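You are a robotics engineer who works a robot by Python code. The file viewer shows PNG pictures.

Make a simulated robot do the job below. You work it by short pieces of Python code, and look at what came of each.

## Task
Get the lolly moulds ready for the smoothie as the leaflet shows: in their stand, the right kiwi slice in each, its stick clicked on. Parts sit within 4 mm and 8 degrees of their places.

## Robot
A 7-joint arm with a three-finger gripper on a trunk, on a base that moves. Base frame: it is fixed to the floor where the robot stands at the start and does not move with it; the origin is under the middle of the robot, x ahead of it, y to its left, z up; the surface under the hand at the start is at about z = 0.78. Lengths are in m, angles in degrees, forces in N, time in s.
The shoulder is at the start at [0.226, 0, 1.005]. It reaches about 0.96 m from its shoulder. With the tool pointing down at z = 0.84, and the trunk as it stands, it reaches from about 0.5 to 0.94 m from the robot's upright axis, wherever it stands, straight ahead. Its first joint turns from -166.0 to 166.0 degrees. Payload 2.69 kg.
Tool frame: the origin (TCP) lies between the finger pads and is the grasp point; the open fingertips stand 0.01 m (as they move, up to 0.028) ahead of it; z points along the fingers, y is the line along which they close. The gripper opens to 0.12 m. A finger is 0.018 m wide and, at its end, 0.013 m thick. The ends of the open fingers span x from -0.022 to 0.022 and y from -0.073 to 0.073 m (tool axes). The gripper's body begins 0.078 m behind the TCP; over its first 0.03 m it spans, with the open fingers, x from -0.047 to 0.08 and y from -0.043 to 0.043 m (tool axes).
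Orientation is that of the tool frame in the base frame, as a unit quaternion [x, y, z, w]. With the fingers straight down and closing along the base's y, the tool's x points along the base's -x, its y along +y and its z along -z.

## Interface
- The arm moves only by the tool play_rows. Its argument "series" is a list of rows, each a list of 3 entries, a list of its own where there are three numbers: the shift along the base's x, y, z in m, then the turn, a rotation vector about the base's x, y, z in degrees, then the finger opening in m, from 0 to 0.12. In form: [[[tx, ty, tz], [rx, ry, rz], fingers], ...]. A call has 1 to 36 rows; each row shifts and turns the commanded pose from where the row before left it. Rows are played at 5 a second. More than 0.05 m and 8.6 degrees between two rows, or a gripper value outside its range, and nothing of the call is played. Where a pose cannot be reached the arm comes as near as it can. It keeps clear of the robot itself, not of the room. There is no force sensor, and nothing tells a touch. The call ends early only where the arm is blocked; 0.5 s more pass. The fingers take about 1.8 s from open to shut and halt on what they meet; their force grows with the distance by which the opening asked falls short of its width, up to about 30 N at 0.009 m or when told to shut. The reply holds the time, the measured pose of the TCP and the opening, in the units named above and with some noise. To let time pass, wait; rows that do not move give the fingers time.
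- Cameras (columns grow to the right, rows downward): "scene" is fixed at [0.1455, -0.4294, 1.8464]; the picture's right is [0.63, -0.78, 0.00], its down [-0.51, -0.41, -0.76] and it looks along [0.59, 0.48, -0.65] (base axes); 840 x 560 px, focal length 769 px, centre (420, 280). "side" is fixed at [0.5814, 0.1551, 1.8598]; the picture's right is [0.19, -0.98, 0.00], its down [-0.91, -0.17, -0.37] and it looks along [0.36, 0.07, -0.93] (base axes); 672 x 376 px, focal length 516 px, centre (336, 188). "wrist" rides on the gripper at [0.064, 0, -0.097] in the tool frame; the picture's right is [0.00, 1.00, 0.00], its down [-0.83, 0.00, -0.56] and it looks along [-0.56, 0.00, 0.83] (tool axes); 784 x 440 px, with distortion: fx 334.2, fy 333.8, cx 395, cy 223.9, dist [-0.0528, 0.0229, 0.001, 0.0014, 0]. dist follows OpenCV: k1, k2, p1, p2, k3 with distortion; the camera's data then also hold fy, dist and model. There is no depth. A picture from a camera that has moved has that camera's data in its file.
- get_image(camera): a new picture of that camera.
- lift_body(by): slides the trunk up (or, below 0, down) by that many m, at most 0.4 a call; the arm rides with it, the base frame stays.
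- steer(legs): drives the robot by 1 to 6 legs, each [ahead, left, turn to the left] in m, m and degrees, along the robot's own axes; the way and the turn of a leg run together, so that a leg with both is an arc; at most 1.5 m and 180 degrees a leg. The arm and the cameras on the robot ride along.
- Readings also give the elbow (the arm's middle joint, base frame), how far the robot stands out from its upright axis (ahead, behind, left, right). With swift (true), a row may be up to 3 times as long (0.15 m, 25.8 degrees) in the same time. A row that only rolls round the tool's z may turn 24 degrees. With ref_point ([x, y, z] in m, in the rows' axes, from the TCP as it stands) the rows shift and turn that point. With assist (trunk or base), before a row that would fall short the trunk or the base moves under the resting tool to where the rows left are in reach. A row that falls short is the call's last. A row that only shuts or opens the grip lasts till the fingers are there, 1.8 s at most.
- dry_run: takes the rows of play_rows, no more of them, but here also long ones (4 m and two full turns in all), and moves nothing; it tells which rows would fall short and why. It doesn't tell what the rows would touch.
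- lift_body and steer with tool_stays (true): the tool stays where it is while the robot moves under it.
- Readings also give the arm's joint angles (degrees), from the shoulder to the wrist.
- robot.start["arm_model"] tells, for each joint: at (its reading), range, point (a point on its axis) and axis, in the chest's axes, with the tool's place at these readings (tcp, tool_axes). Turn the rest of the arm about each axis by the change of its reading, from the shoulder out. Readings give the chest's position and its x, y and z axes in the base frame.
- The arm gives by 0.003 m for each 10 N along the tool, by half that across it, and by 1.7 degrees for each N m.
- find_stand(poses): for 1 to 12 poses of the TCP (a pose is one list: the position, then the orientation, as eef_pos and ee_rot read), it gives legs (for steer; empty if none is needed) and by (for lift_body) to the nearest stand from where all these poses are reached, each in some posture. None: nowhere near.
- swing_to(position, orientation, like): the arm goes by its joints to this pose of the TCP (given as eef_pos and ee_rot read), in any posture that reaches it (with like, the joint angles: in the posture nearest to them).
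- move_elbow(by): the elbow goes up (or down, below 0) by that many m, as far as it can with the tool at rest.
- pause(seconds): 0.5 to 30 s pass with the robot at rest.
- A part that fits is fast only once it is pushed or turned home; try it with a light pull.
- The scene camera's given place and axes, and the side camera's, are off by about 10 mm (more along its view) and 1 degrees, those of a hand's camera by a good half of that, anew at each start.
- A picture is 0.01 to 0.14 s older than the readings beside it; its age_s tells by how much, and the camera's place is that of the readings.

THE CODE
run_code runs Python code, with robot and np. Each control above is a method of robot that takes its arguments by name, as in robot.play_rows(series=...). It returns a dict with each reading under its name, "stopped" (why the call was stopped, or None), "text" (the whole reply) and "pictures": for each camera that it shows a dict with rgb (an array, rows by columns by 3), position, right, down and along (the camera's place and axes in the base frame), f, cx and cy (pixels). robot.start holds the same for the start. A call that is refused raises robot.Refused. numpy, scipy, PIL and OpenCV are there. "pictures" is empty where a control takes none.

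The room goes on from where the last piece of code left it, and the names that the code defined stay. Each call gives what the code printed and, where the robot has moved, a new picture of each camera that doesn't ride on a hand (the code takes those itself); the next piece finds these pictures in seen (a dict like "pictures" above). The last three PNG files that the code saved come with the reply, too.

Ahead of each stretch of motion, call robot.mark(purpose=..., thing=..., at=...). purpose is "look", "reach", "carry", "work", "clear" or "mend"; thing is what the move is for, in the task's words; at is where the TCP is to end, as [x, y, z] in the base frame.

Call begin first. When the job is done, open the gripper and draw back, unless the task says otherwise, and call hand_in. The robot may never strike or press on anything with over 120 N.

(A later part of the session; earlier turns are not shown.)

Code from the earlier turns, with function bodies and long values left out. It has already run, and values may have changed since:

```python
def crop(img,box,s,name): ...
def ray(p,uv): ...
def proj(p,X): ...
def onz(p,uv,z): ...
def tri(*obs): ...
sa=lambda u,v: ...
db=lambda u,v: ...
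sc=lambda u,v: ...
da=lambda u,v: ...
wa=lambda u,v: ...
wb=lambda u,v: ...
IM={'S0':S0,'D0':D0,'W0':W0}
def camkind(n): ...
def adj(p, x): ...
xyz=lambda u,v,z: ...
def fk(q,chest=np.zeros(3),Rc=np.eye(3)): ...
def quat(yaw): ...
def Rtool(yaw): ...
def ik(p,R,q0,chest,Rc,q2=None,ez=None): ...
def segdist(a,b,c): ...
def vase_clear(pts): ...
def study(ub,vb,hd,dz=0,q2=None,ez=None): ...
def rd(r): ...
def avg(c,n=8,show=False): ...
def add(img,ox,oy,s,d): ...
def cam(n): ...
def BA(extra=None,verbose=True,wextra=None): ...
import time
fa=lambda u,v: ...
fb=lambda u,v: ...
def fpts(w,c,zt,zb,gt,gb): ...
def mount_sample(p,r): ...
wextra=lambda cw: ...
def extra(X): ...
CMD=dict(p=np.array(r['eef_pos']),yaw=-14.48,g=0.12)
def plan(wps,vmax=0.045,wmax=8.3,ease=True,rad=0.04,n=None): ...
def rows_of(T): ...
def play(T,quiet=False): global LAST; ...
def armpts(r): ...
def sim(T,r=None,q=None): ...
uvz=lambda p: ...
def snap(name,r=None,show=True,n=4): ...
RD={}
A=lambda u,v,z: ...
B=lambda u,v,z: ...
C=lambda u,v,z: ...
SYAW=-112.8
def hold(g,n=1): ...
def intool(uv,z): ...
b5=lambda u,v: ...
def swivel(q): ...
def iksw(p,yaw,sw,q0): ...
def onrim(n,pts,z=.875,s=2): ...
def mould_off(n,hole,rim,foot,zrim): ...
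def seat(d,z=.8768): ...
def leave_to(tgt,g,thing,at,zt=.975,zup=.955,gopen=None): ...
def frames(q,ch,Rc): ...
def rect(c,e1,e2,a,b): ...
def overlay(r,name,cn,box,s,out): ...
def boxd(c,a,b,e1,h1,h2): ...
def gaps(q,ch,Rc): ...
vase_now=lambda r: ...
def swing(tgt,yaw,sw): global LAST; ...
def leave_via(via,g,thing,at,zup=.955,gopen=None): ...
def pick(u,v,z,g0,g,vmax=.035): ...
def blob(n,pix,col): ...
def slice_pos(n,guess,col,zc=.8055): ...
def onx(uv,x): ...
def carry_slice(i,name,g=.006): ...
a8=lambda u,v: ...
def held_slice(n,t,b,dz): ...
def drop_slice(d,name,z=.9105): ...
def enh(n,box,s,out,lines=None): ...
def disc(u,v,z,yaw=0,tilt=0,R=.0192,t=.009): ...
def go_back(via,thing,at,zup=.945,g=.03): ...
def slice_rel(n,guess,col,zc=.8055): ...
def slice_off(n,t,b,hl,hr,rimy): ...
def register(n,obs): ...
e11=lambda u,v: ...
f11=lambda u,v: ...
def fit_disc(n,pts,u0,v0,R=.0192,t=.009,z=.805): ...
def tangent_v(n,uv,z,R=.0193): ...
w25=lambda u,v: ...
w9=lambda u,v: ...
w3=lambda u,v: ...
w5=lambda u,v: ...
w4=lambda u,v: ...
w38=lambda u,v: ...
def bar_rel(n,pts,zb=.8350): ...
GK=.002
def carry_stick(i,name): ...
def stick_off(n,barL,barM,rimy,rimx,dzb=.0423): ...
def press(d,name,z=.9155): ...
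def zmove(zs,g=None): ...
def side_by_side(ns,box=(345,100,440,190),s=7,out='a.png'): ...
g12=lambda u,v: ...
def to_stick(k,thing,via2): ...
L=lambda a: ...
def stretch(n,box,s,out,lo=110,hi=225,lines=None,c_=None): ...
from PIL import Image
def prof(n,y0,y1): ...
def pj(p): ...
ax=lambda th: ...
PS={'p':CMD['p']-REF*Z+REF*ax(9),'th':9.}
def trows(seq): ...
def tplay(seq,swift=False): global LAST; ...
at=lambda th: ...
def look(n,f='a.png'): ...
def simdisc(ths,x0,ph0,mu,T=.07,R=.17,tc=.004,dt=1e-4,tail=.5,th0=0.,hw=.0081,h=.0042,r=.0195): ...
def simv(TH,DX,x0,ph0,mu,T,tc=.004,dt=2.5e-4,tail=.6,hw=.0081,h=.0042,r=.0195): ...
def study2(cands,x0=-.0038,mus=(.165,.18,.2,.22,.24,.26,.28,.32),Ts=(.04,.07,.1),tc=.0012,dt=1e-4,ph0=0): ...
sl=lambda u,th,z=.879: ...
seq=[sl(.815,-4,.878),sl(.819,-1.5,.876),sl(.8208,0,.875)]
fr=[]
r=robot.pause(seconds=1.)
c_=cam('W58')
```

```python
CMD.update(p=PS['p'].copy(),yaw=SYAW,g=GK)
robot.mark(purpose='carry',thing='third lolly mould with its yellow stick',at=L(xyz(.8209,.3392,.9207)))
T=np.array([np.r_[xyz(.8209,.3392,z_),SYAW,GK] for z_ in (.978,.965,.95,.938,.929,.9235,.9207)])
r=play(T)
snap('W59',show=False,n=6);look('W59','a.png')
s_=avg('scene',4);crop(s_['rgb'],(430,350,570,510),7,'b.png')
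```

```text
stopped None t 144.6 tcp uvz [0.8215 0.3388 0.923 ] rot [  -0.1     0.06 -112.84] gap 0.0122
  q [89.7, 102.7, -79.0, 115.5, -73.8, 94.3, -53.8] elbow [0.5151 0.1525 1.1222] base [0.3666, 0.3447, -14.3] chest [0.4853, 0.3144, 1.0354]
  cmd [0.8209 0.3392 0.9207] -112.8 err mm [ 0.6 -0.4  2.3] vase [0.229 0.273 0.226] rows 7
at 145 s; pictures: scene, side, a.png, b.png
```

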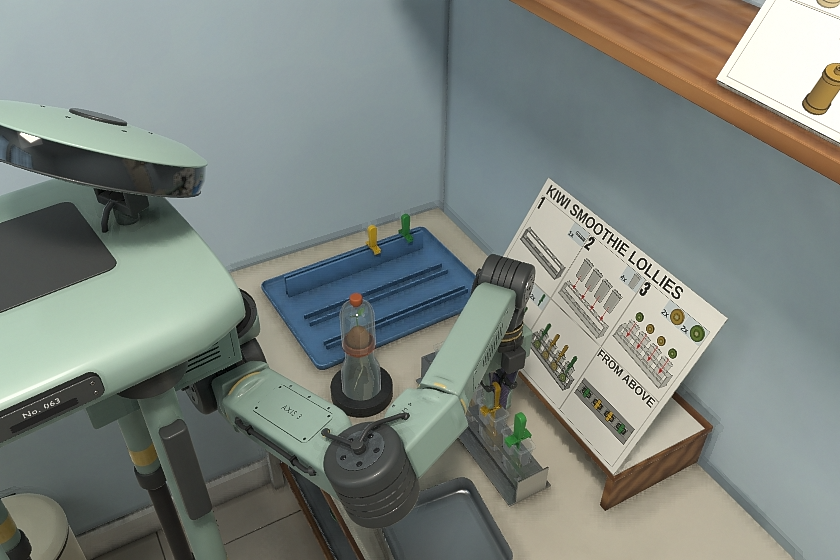

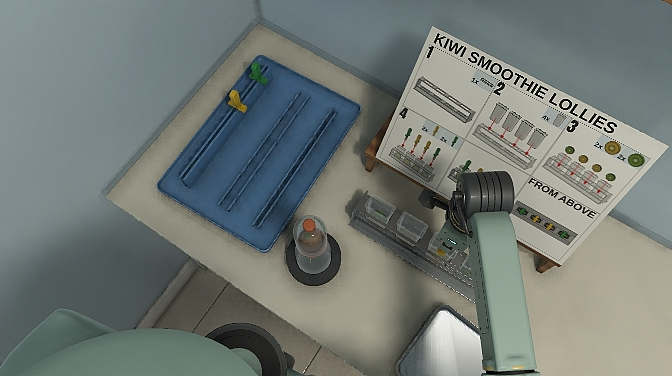

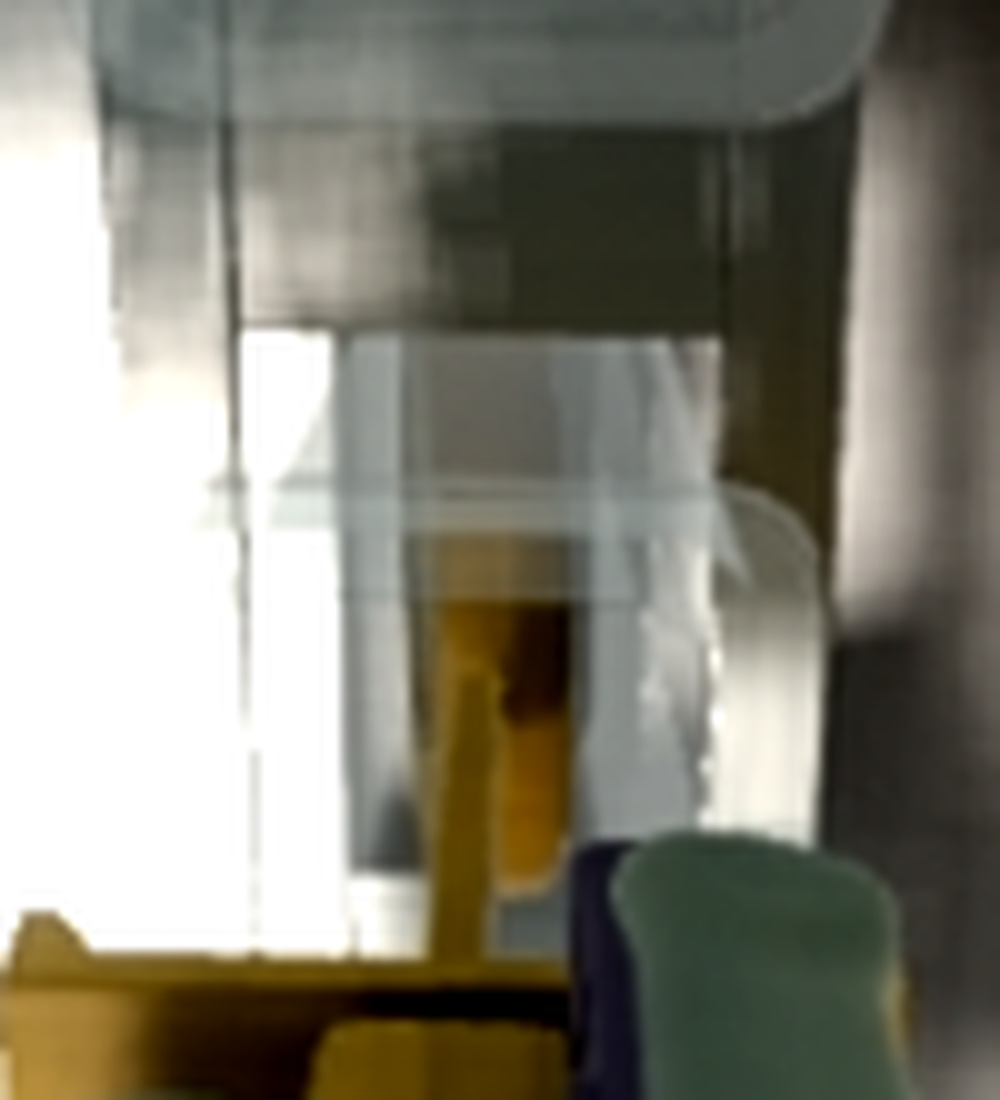

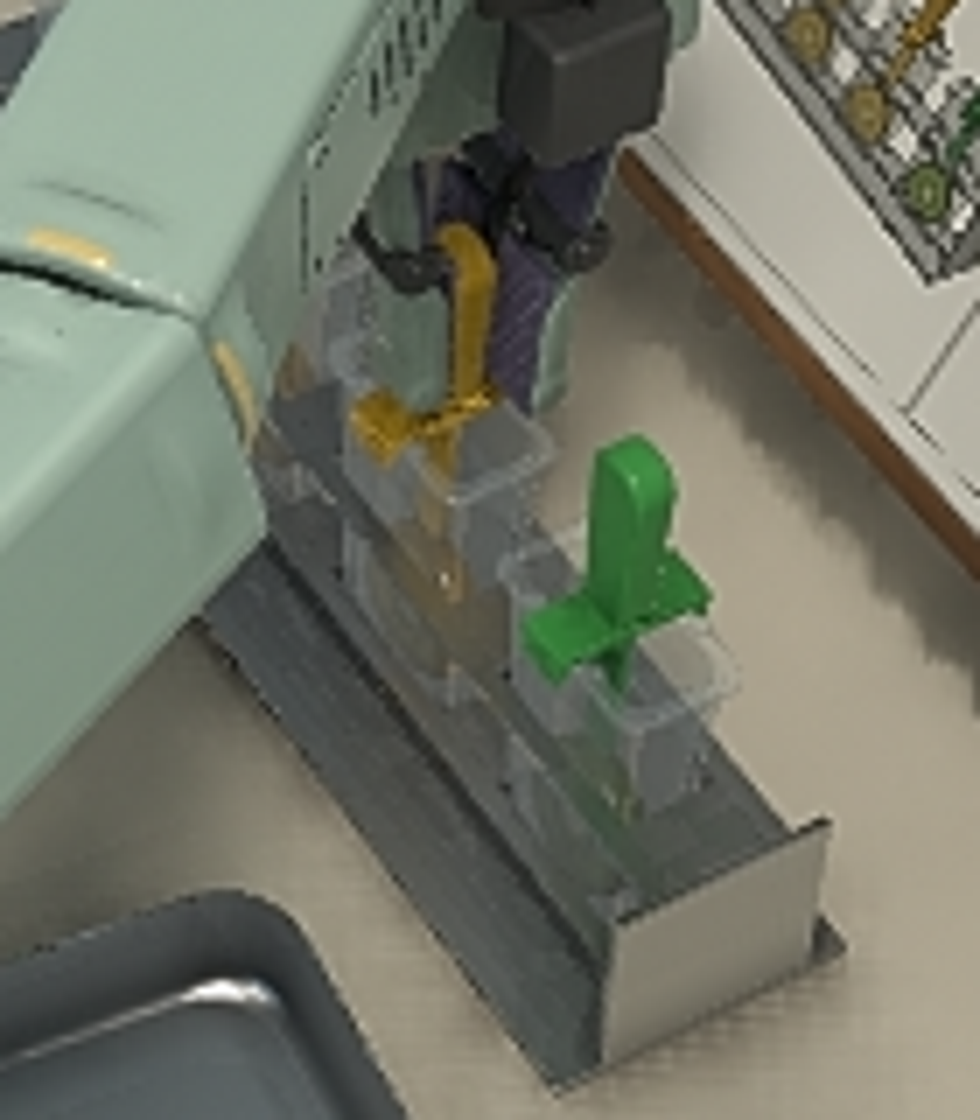

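```python
snap('W60',show=False,n=6)
for n in ('W44','W45','W46','W47','W48','W59'): print(n,uvz(np.array(RD[n]['eef_pos'])),RD[n]['time_s'])
r=robot.get_image(camera='wrist');print([ (k,r[k]) for k in ('eef_pos',) if k in r] and uvz(np.array(r['eef_pos'])))
o=Image.new('RGB',(1800,900))
for i,n in enumerate(('W46','W47','W60')):
    o.paste(Image.fromarray(IM[n]['rgb'][40:190,340:440]).resize((600,900),Image.LANCZOS),(600*i,0))
o.save('a.png')
px=lambda x,y:(340+x/10-.5,80+y/10-.5)
print('floor inner',intool(px(500,185),.133),intool(px(500,772),.133))
for a,b in ((258,857),(258+38,895)):
    print('slice',(intool(px(490,a),.1135)+intool(px(490,b),.1135))/2)
```

```text
W44 [0.6979 0.89   0.9395] 119.4
W45 [0.6982 0.8888 0.8744] 121.1
W46 [0.8236 0.3411 0.9373] 125.2
W47 [0.8201 0.3377 0.9222] 126.4
W48 [0.8193 0.3376 0.928 ] 127.2
W59 [0.8215 0.3388 0.923 ] 144.6
[]
floor inner [ 0.024  -0.0001  0.133 ] [-0.0186  0.0002  0.133 ]
slice [ 0.0036 -0.0001  0.1135]
slice [ 0.001  -0.0001  0.1135]
at 145 s; pictures: a.png
```

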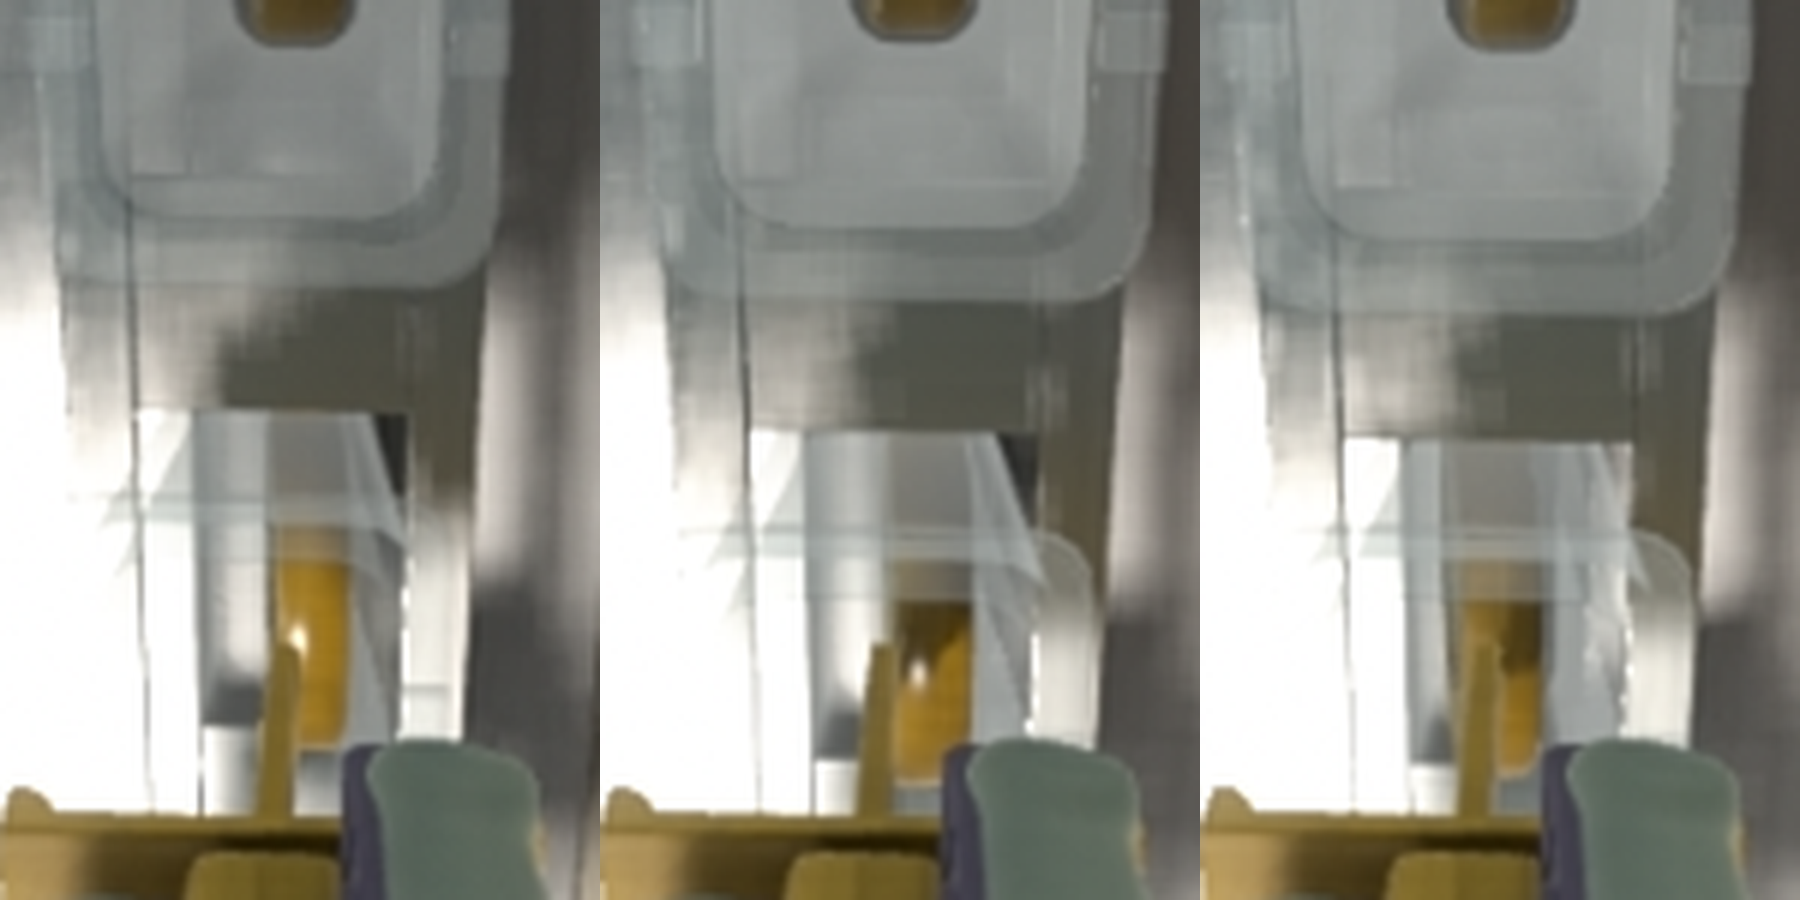

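```python
robot.mark(purpose='clear',thing='yellow stick',at=L(CMD['p']))
r=play(hold(.034))
snap('W61',show=False,n=4);look('W61','b.png')
r=to_stick(2,'yellow stick',((.85,.76,.98),-30))
snap('W62',show=False);crop(IM['W62']['rgb'],(325,90,445,260),8,'a.png')
```

```text
stopped None t 145.4 tcp uvz [0.8208 0.3392 0.9198] rot [  -0.1     0.06 -112.84] gap 0.034
  q [89.6, 102.6, -79.2, 115.6, -73.9, 94.2, -53.6] elbow [0.5137 0.1544 1.1194] base [0.3667, 0.3447, -14.3] chest [0.4857, 0.3143, 1.0351]
  cmd [0.8209 0.3392 0.9207] -112.8 err mm [-0.1 -0.  -0.9] vase [0.229 0.271 0.226] rows 1
stopped None t 148.5 tcp uvz [0.8496 0.7608 0.9797] rot [ -0.08  -0.14 -29.8 ] gap 0.034
  q [27.5, 107.5, -78.9, 96.1, -71.4, 98.7, -92.8] elbow [0.76   0.4165 1.1517] base [0.3666, 0.3447, -14.3] chest [0.4856, 0.3143, 1.0354]
  cmd [0.85 0.76 0.98] -30.0 err mm [-0.4  0.8 -0.3] vase [0.129 0.175 0.233] rows 13
like [   3.2  118.4 -106.5   74.4  -58.1   83.5 -108.8] sw 60
[[0.85  0.761 0.98  0.079]
 [0.85  0.785 0.968 0.072]
 [0.851 0.809 0.957 0.067]
 [0.854 0.831 0.949 0.064]
 [0.857 0.853 0.943 0.065]
 [0.862 0.875 0.94  0.068]
 [0.868 0.896 0.94  0.073]]
stopped None t 150.0 tcp uvz [0.869  0.8973 0.9411] rot [ -0.25   0.07 -20.28] gap 0.034
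  q [3.9, 114.4, -101.1, 74.2, -63.4, 87.1, -106.9] elbow [0.7473 0.5575 1.1794] base [0.3666, 0.3447, -14.3] chest [0.4862, 0.3135, 1.0378]
swivel 66.47803484755035 gaps [0.065 0.112 0.097] err [0.5 1.1 1.1]
at 150 s; pictures: scene, side, b.png, a.png
```

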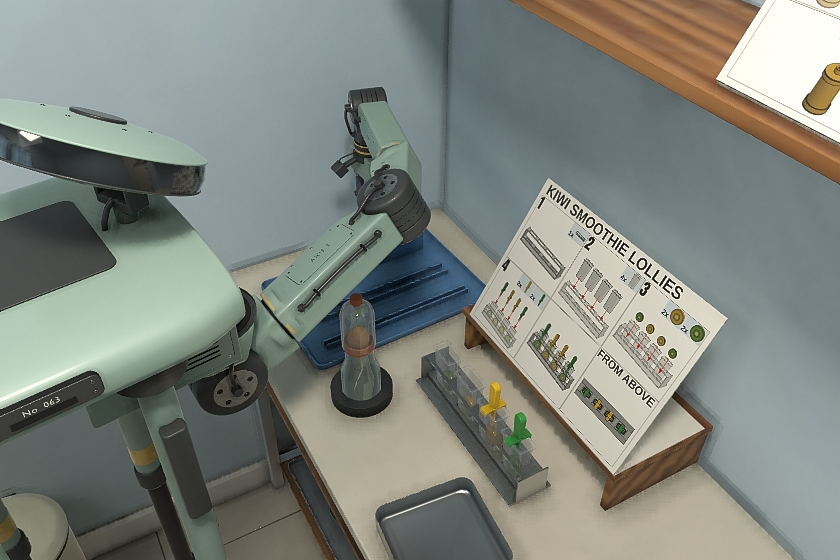

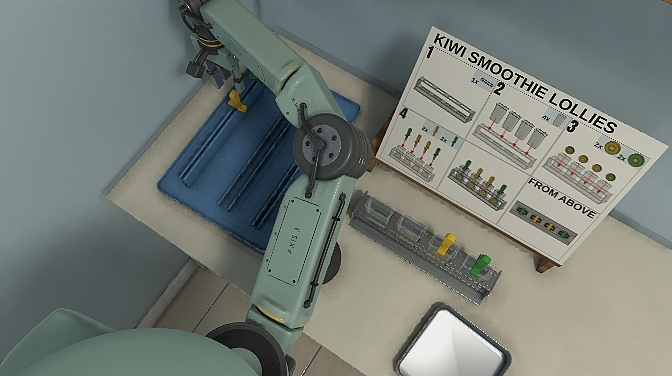

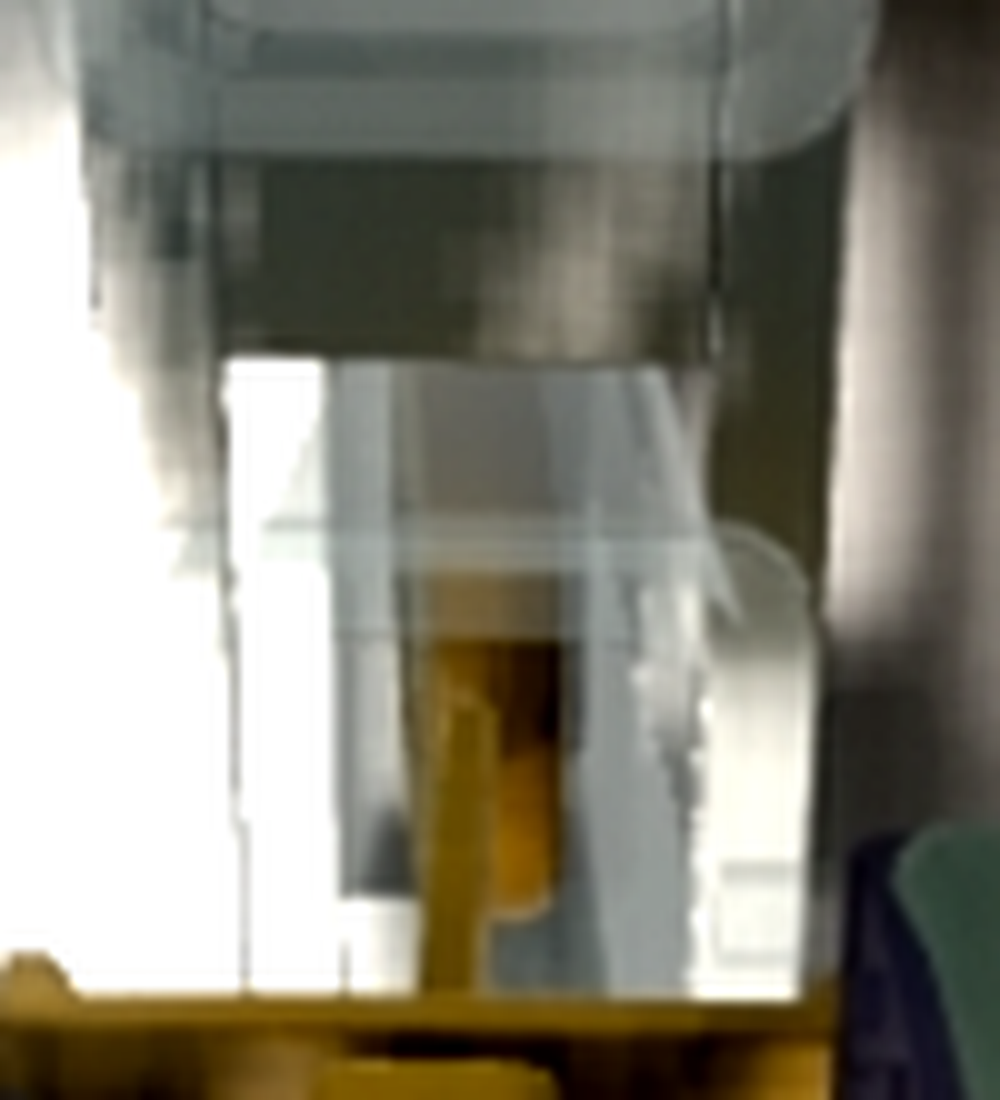

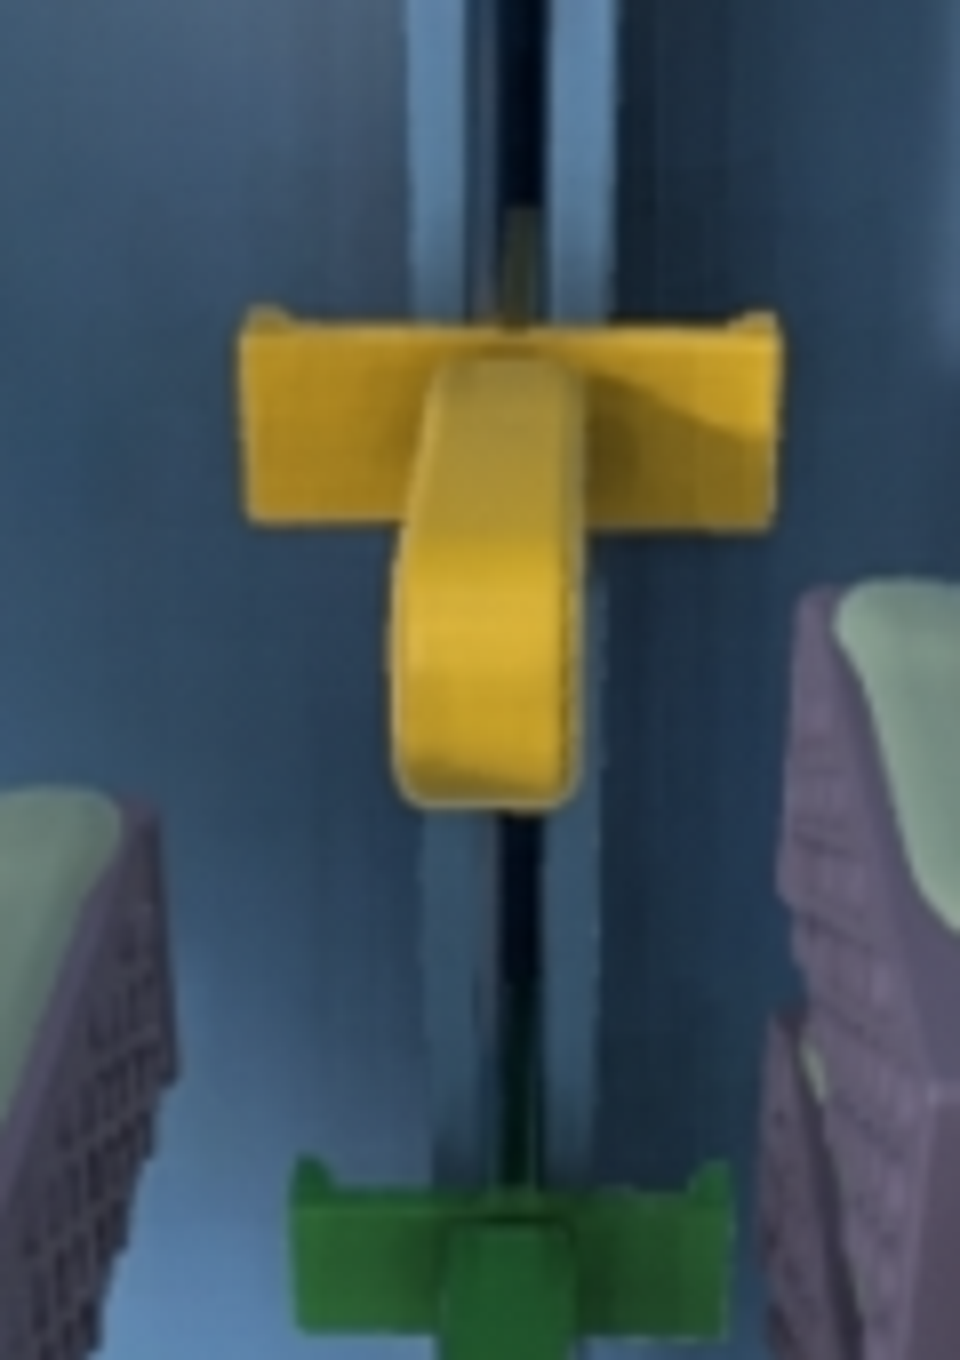

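```python
p=bar_rel('W62',[(240,335),(783,342),(248,522),(774,530)],zb=.8340);print(p)
r=pick(p[0],p[1],.876,.028,GK)
snap('W63',show=False);crop(IM['W63']['rgb'],(325,90,445,260),6,'a.png')
```

```text
bar [  1.147    0.3036 106.    ] len 43.25635441443411 wid 15.854682091267343 yaw 0.15131794389805864
[0.8673 0.8964]
stopped None t 151.7 tcp uvz [0.8685 0.8963 0.8767] rot [ -0.13   0.09 -20.04] gap 0.0119
  q [4.9, 108.5, -101.7, 77.9, -69.3, 83.2, -104.4] elbow [0.768  0.5509 1.1431] base [0.3667, 0.3447, -14.3] chest [0.4876, 0.3154, 1.0349]
  cmd [0.8673 0.8964 0.876 ] -20.3 err mm [ 1.2 -0.1  0.7] vase [0.084 0.14  0.357] rows 4
swivel 69.40404862042176 [0.038 0.086 0.074]
at 152 s; pictures: scene, side, a.png
```

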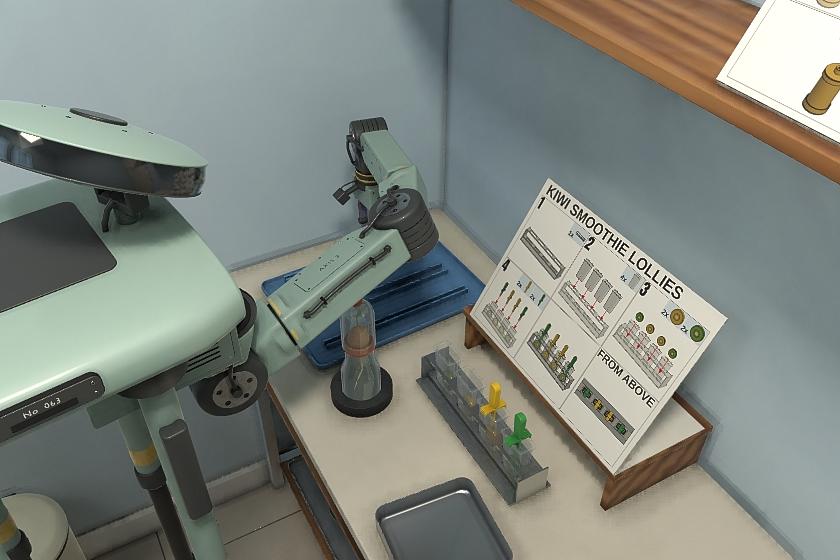

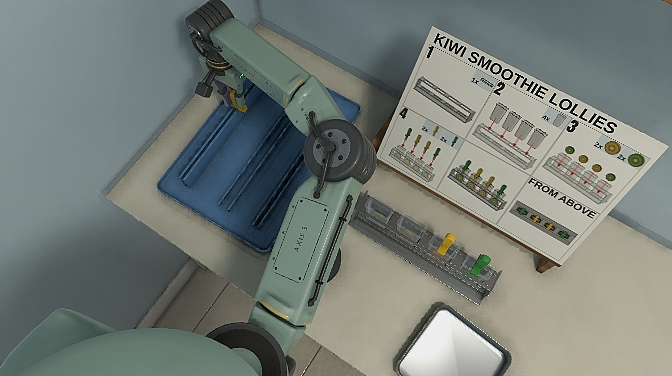

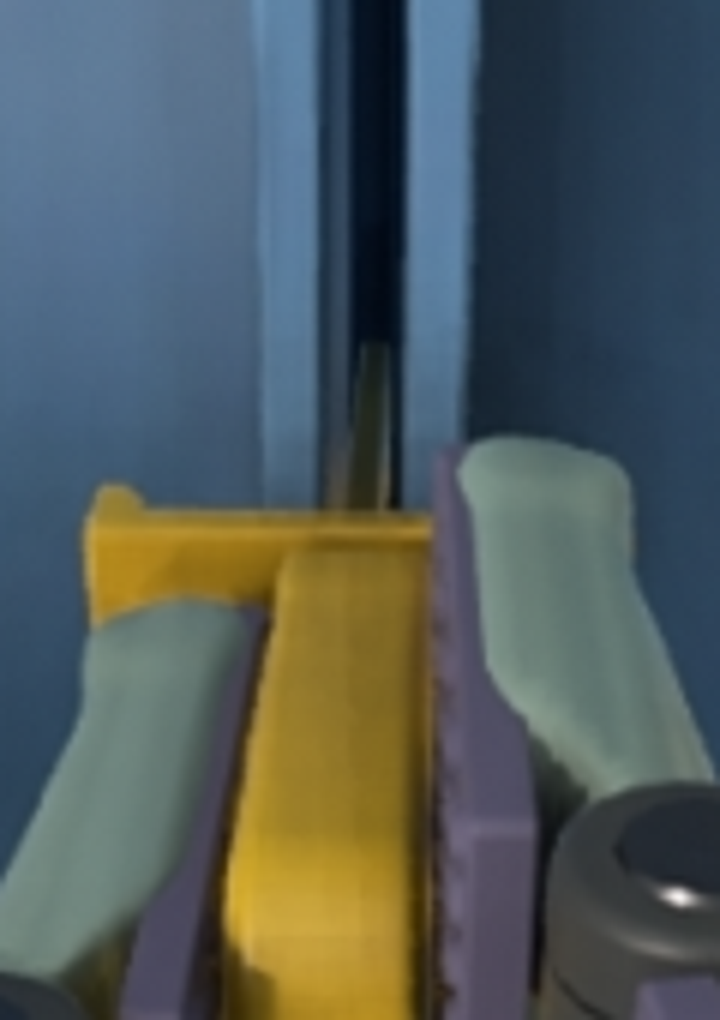

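```python
r=carry_stick(1,'yellow stick');print(vase_now(r))
snap('W64',show=False,n=6);crop(IM['W64']['rgb'],(325,90,445,260),8,'a.png')
```

```text
[[   0.867    0.896    0.897  -20.3  ]
 [   0.867    0.896    0.935  -20.3  ]
 [   0.865    0.883    0.973  -22.638]
 [   0.858    0.842    0.981  -29.82 ]
 [   0.851    0.801    0.985  -37.147]
 [   0.824    0.491    0.999  -98.245]
 [   0.823    0.454    0.998 -106.055]
 [   0.822    0.421    0.98  -112.488]
 [   0.822    0.416    0.951 -112.8  ]
 [   0.822    0.414    0.938 -112.8  ]]
stopped None t 155.6 tcp uvz [0.822  0.4148 0.9385] rot [  -0.06    0.32 -112.84] gap 0.0119
  q [83.0, 108.4, -78.5, 118.3, -68.2, 90.8, -44.2] elbow [0.5487 0.177  1.1569] base [0.3666, 0.3447, -14.3] chest [0.4869, 0.314, 1.035]
  cmd [0.822  0.4137 0.938 ] -112.8 err mm [-0.   1.1  0.5] vase [0.227 0.238 0.17 ] rows 17
[0.177 0.202 0.329]
at 156 s; pictures: scene, side, a.png
```

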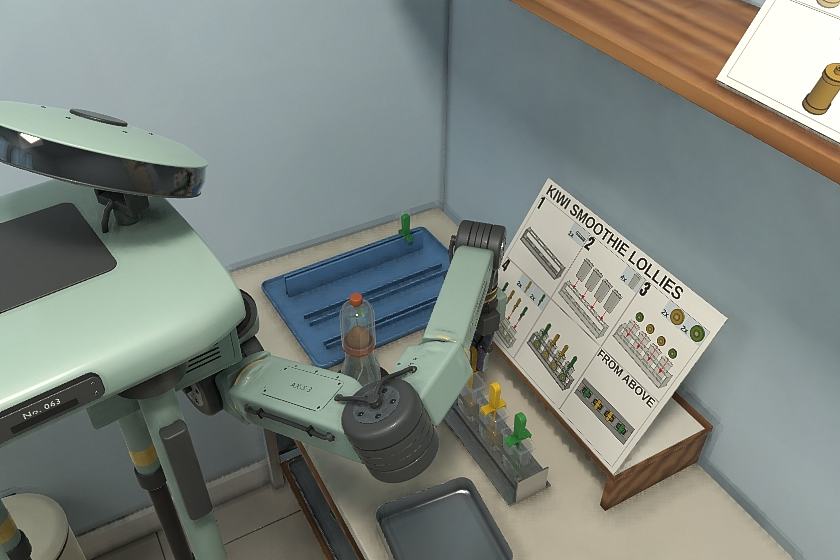

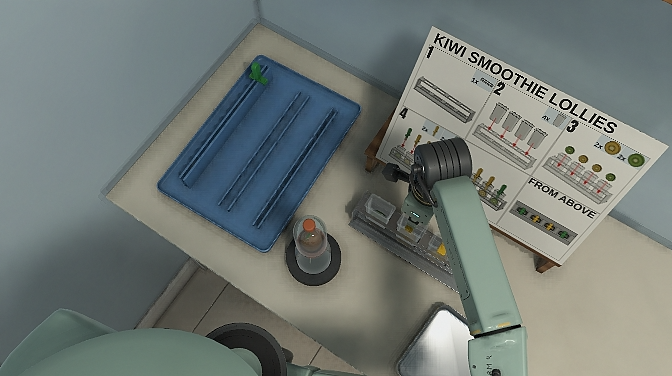

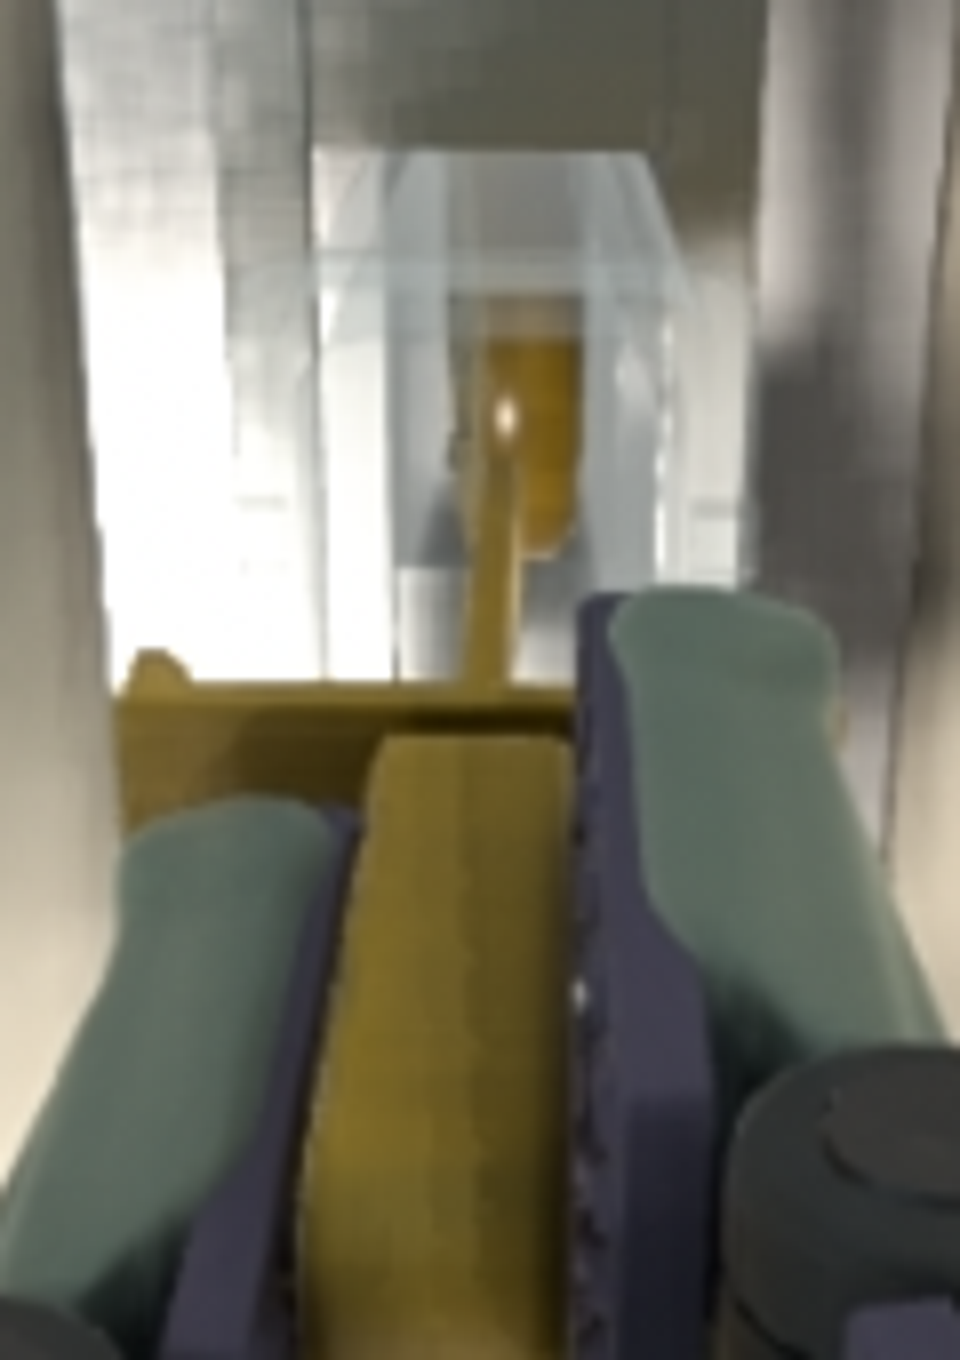

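```python
def st(n,box,k,lo,hi):
    a=IM[n]['rgb'][box[1]:box[3],box[0]:box[2]].astype(float);a=np.clip((a-lo)*255/(hi-lo),0,255).astype(np.uint8)
    return Image.fromarray(a).resize(((box[2]-box[0])*k,(box[3]-box[1])*k),Image.BICUBIC)
o=Image.new('RGB',(1920,800));o.paste(st('W64',(325,90,445,190),8,150,255),(0,0));o.paste(st('W64',(325,90,445,190),8,70,200),(960,0));o.save('a.png')
o=Image.new('RGB',(1920,800));o.paste(st('W46',(325,90,445,190),8,70,255),(0,0));o.paste(st('W47',(325,90,445,190),8,70,255),(960,0));o.save('b.png')
```

```text
at 156 s; pictures: a.png, b.png
```

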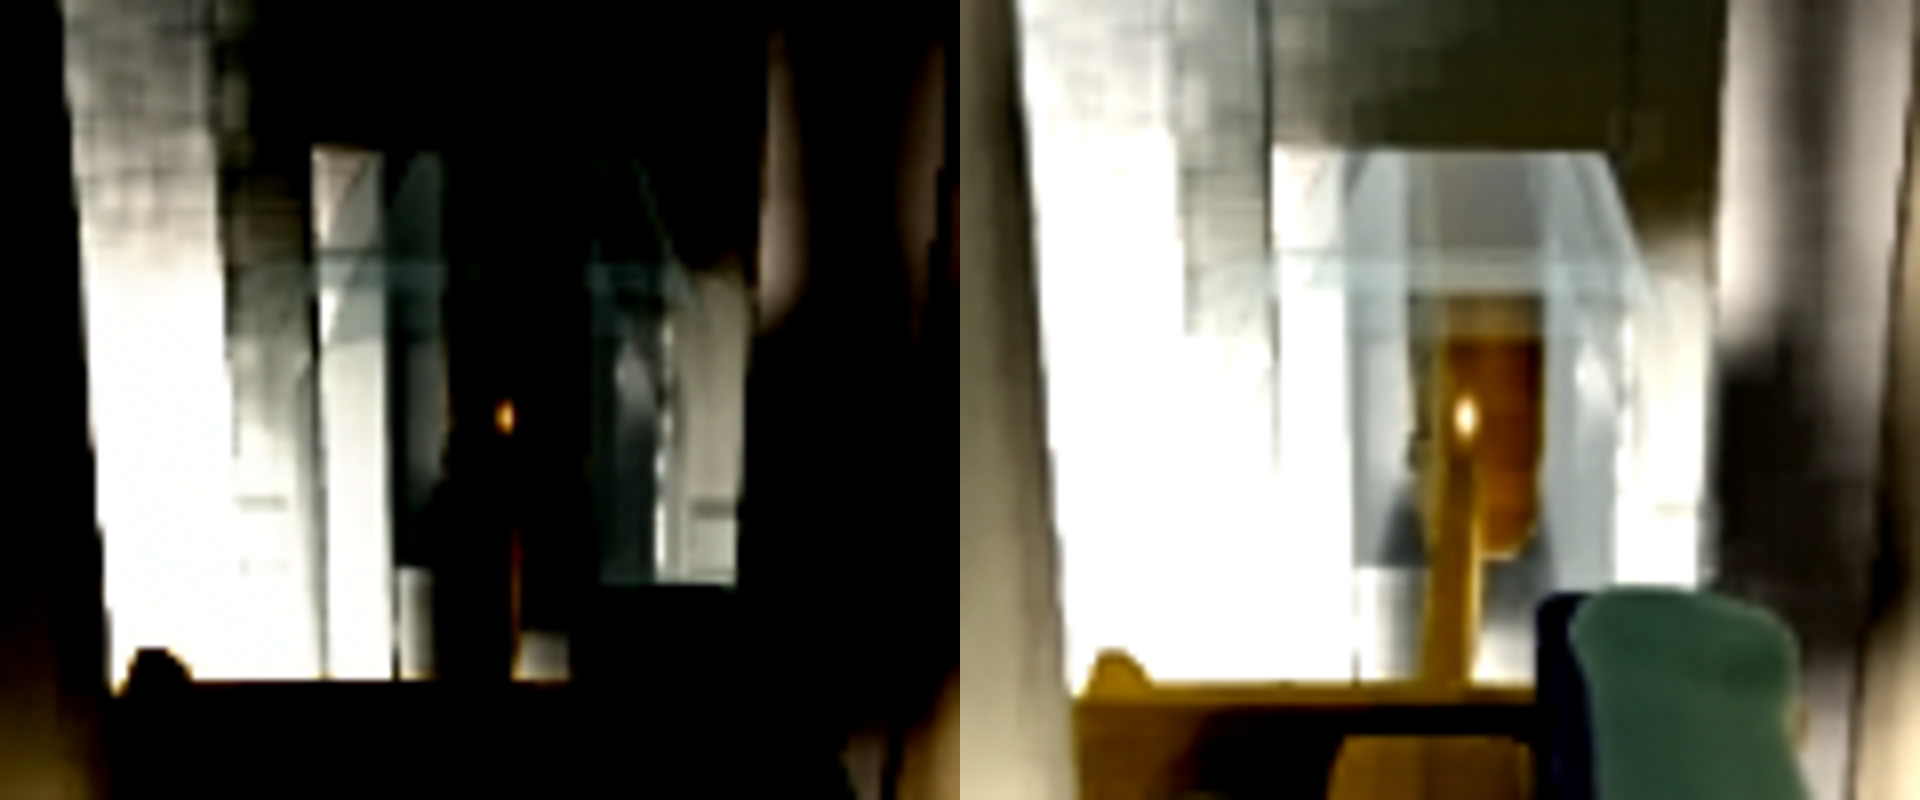

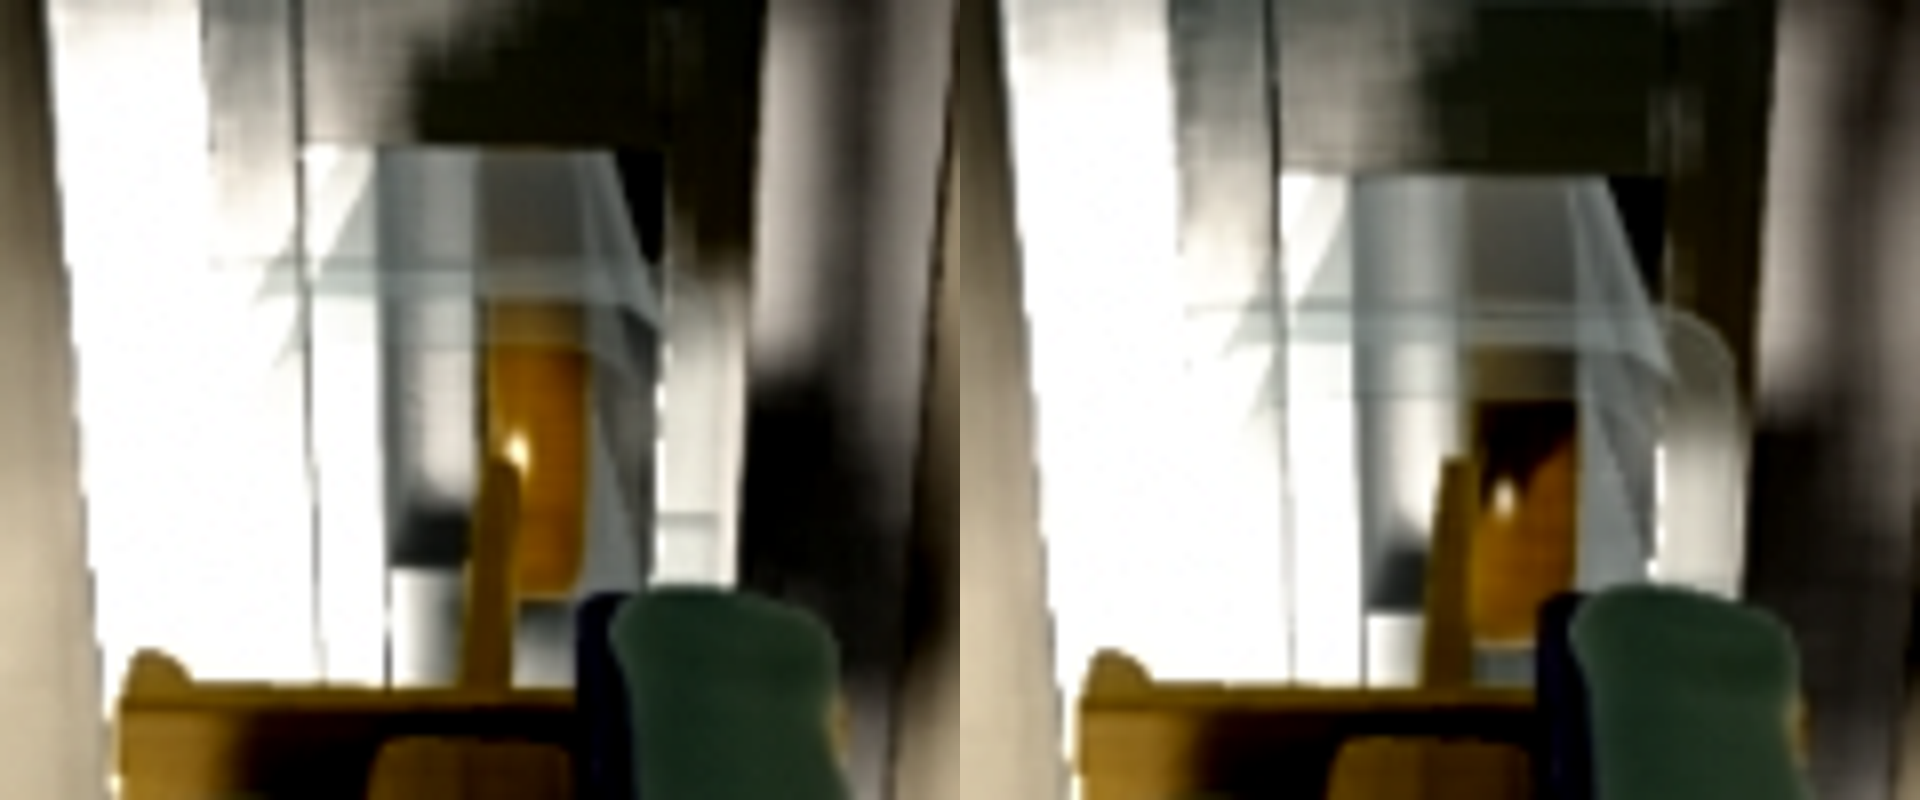

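```python
d=stick_off('W64',(117,702),(480,706),252,(758,400),dzb=.042)
assert np.all(abs(d)<.003)
d=d+[0,.0007]
r=press(d,'yellow stick',.915)
snap('W65',show=False,n=4)
crop(IM['W65']['rgb'],(325,90,445,260),8,'a.png')
```

```text
tool [  7.8027 -21.6532  42.    ] [ 7.9148 -0.0402 42.    ]
bar [0.8222 0.4165] rim [0.8221 0.4147] d [-0.1684 -1.7649]
stopped None t 157.1 tcp uvz [0.8224 0.4136 0.9221] rot [   0.03    0.25 -112.75] gap 0.0119
  q [82.9, 107.3, -80.4, 119.2, -70.2, 89.5, -43.9] elbow [0.551  0.1756 1.1474] base [0.3666, 0.3447, -14.3] chest [0.4847, 0.3143, 1.0352]
  cmd [0.8218 0.4127 0.915 ] -112.8 err mm [0.5 0.9 7.1] vase [0.229 0.228 0.17 ] rows 6
at 157 s; pictures: scene, side, a.png
```

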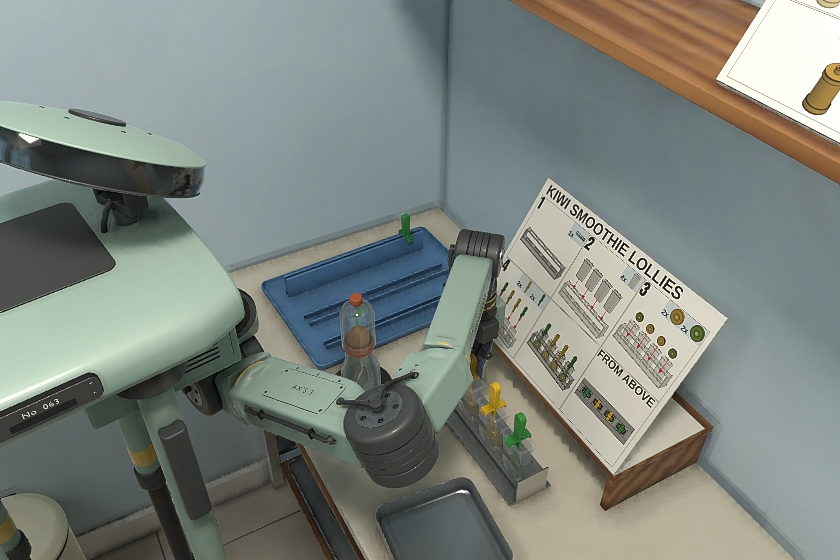

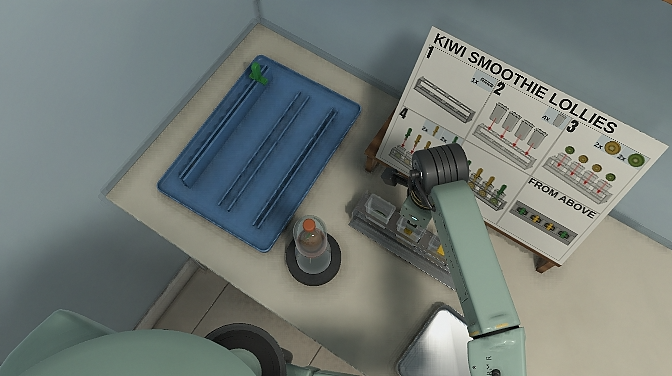

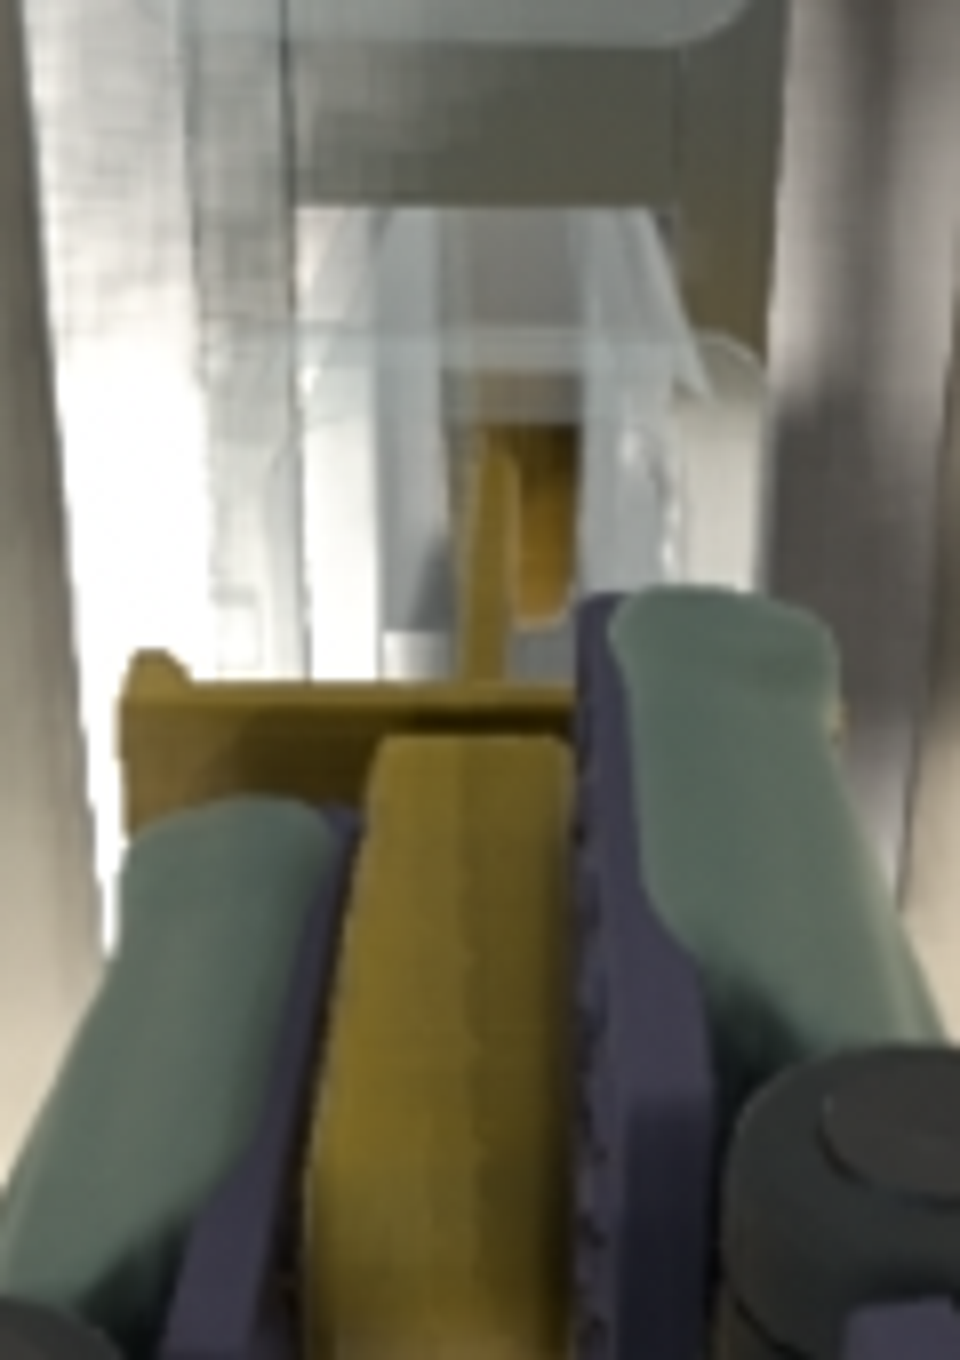

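```python
robot.mark(purpose='work',thing='yellow stick (light pull)',at=L(xyz(*uvz(CMD['p'])[:2],.927)))
r=zmove([.922,.927]);time.sleep(.15)
snap('W66',show=False,n=4);side_by_side(['W65','W66'],box=(345,80,440,190),s=8)
```

```text
stopped None t 157.8 tcp uvz [0.8213 0.4144 0.9262] rot [   0.03    0.25 -112.75] gap 0.0119
  q [83.0, 107.7, -79.7, 119.1, -69.5, 89.9, -43.9] elbow [0.5485 0.1746 1.1519] base [0.3667, 0.3447, -14.3] chest [0.4859, 0.3134, 1.0343]
  cmd [0.8218 0.4127 0.927 ] -112.8 err mm [-0.6  1.8 -0.8] vase [0.227 0.231 0.17 ] rows 2
at 158 s; pictures: scene, side, a.png
```

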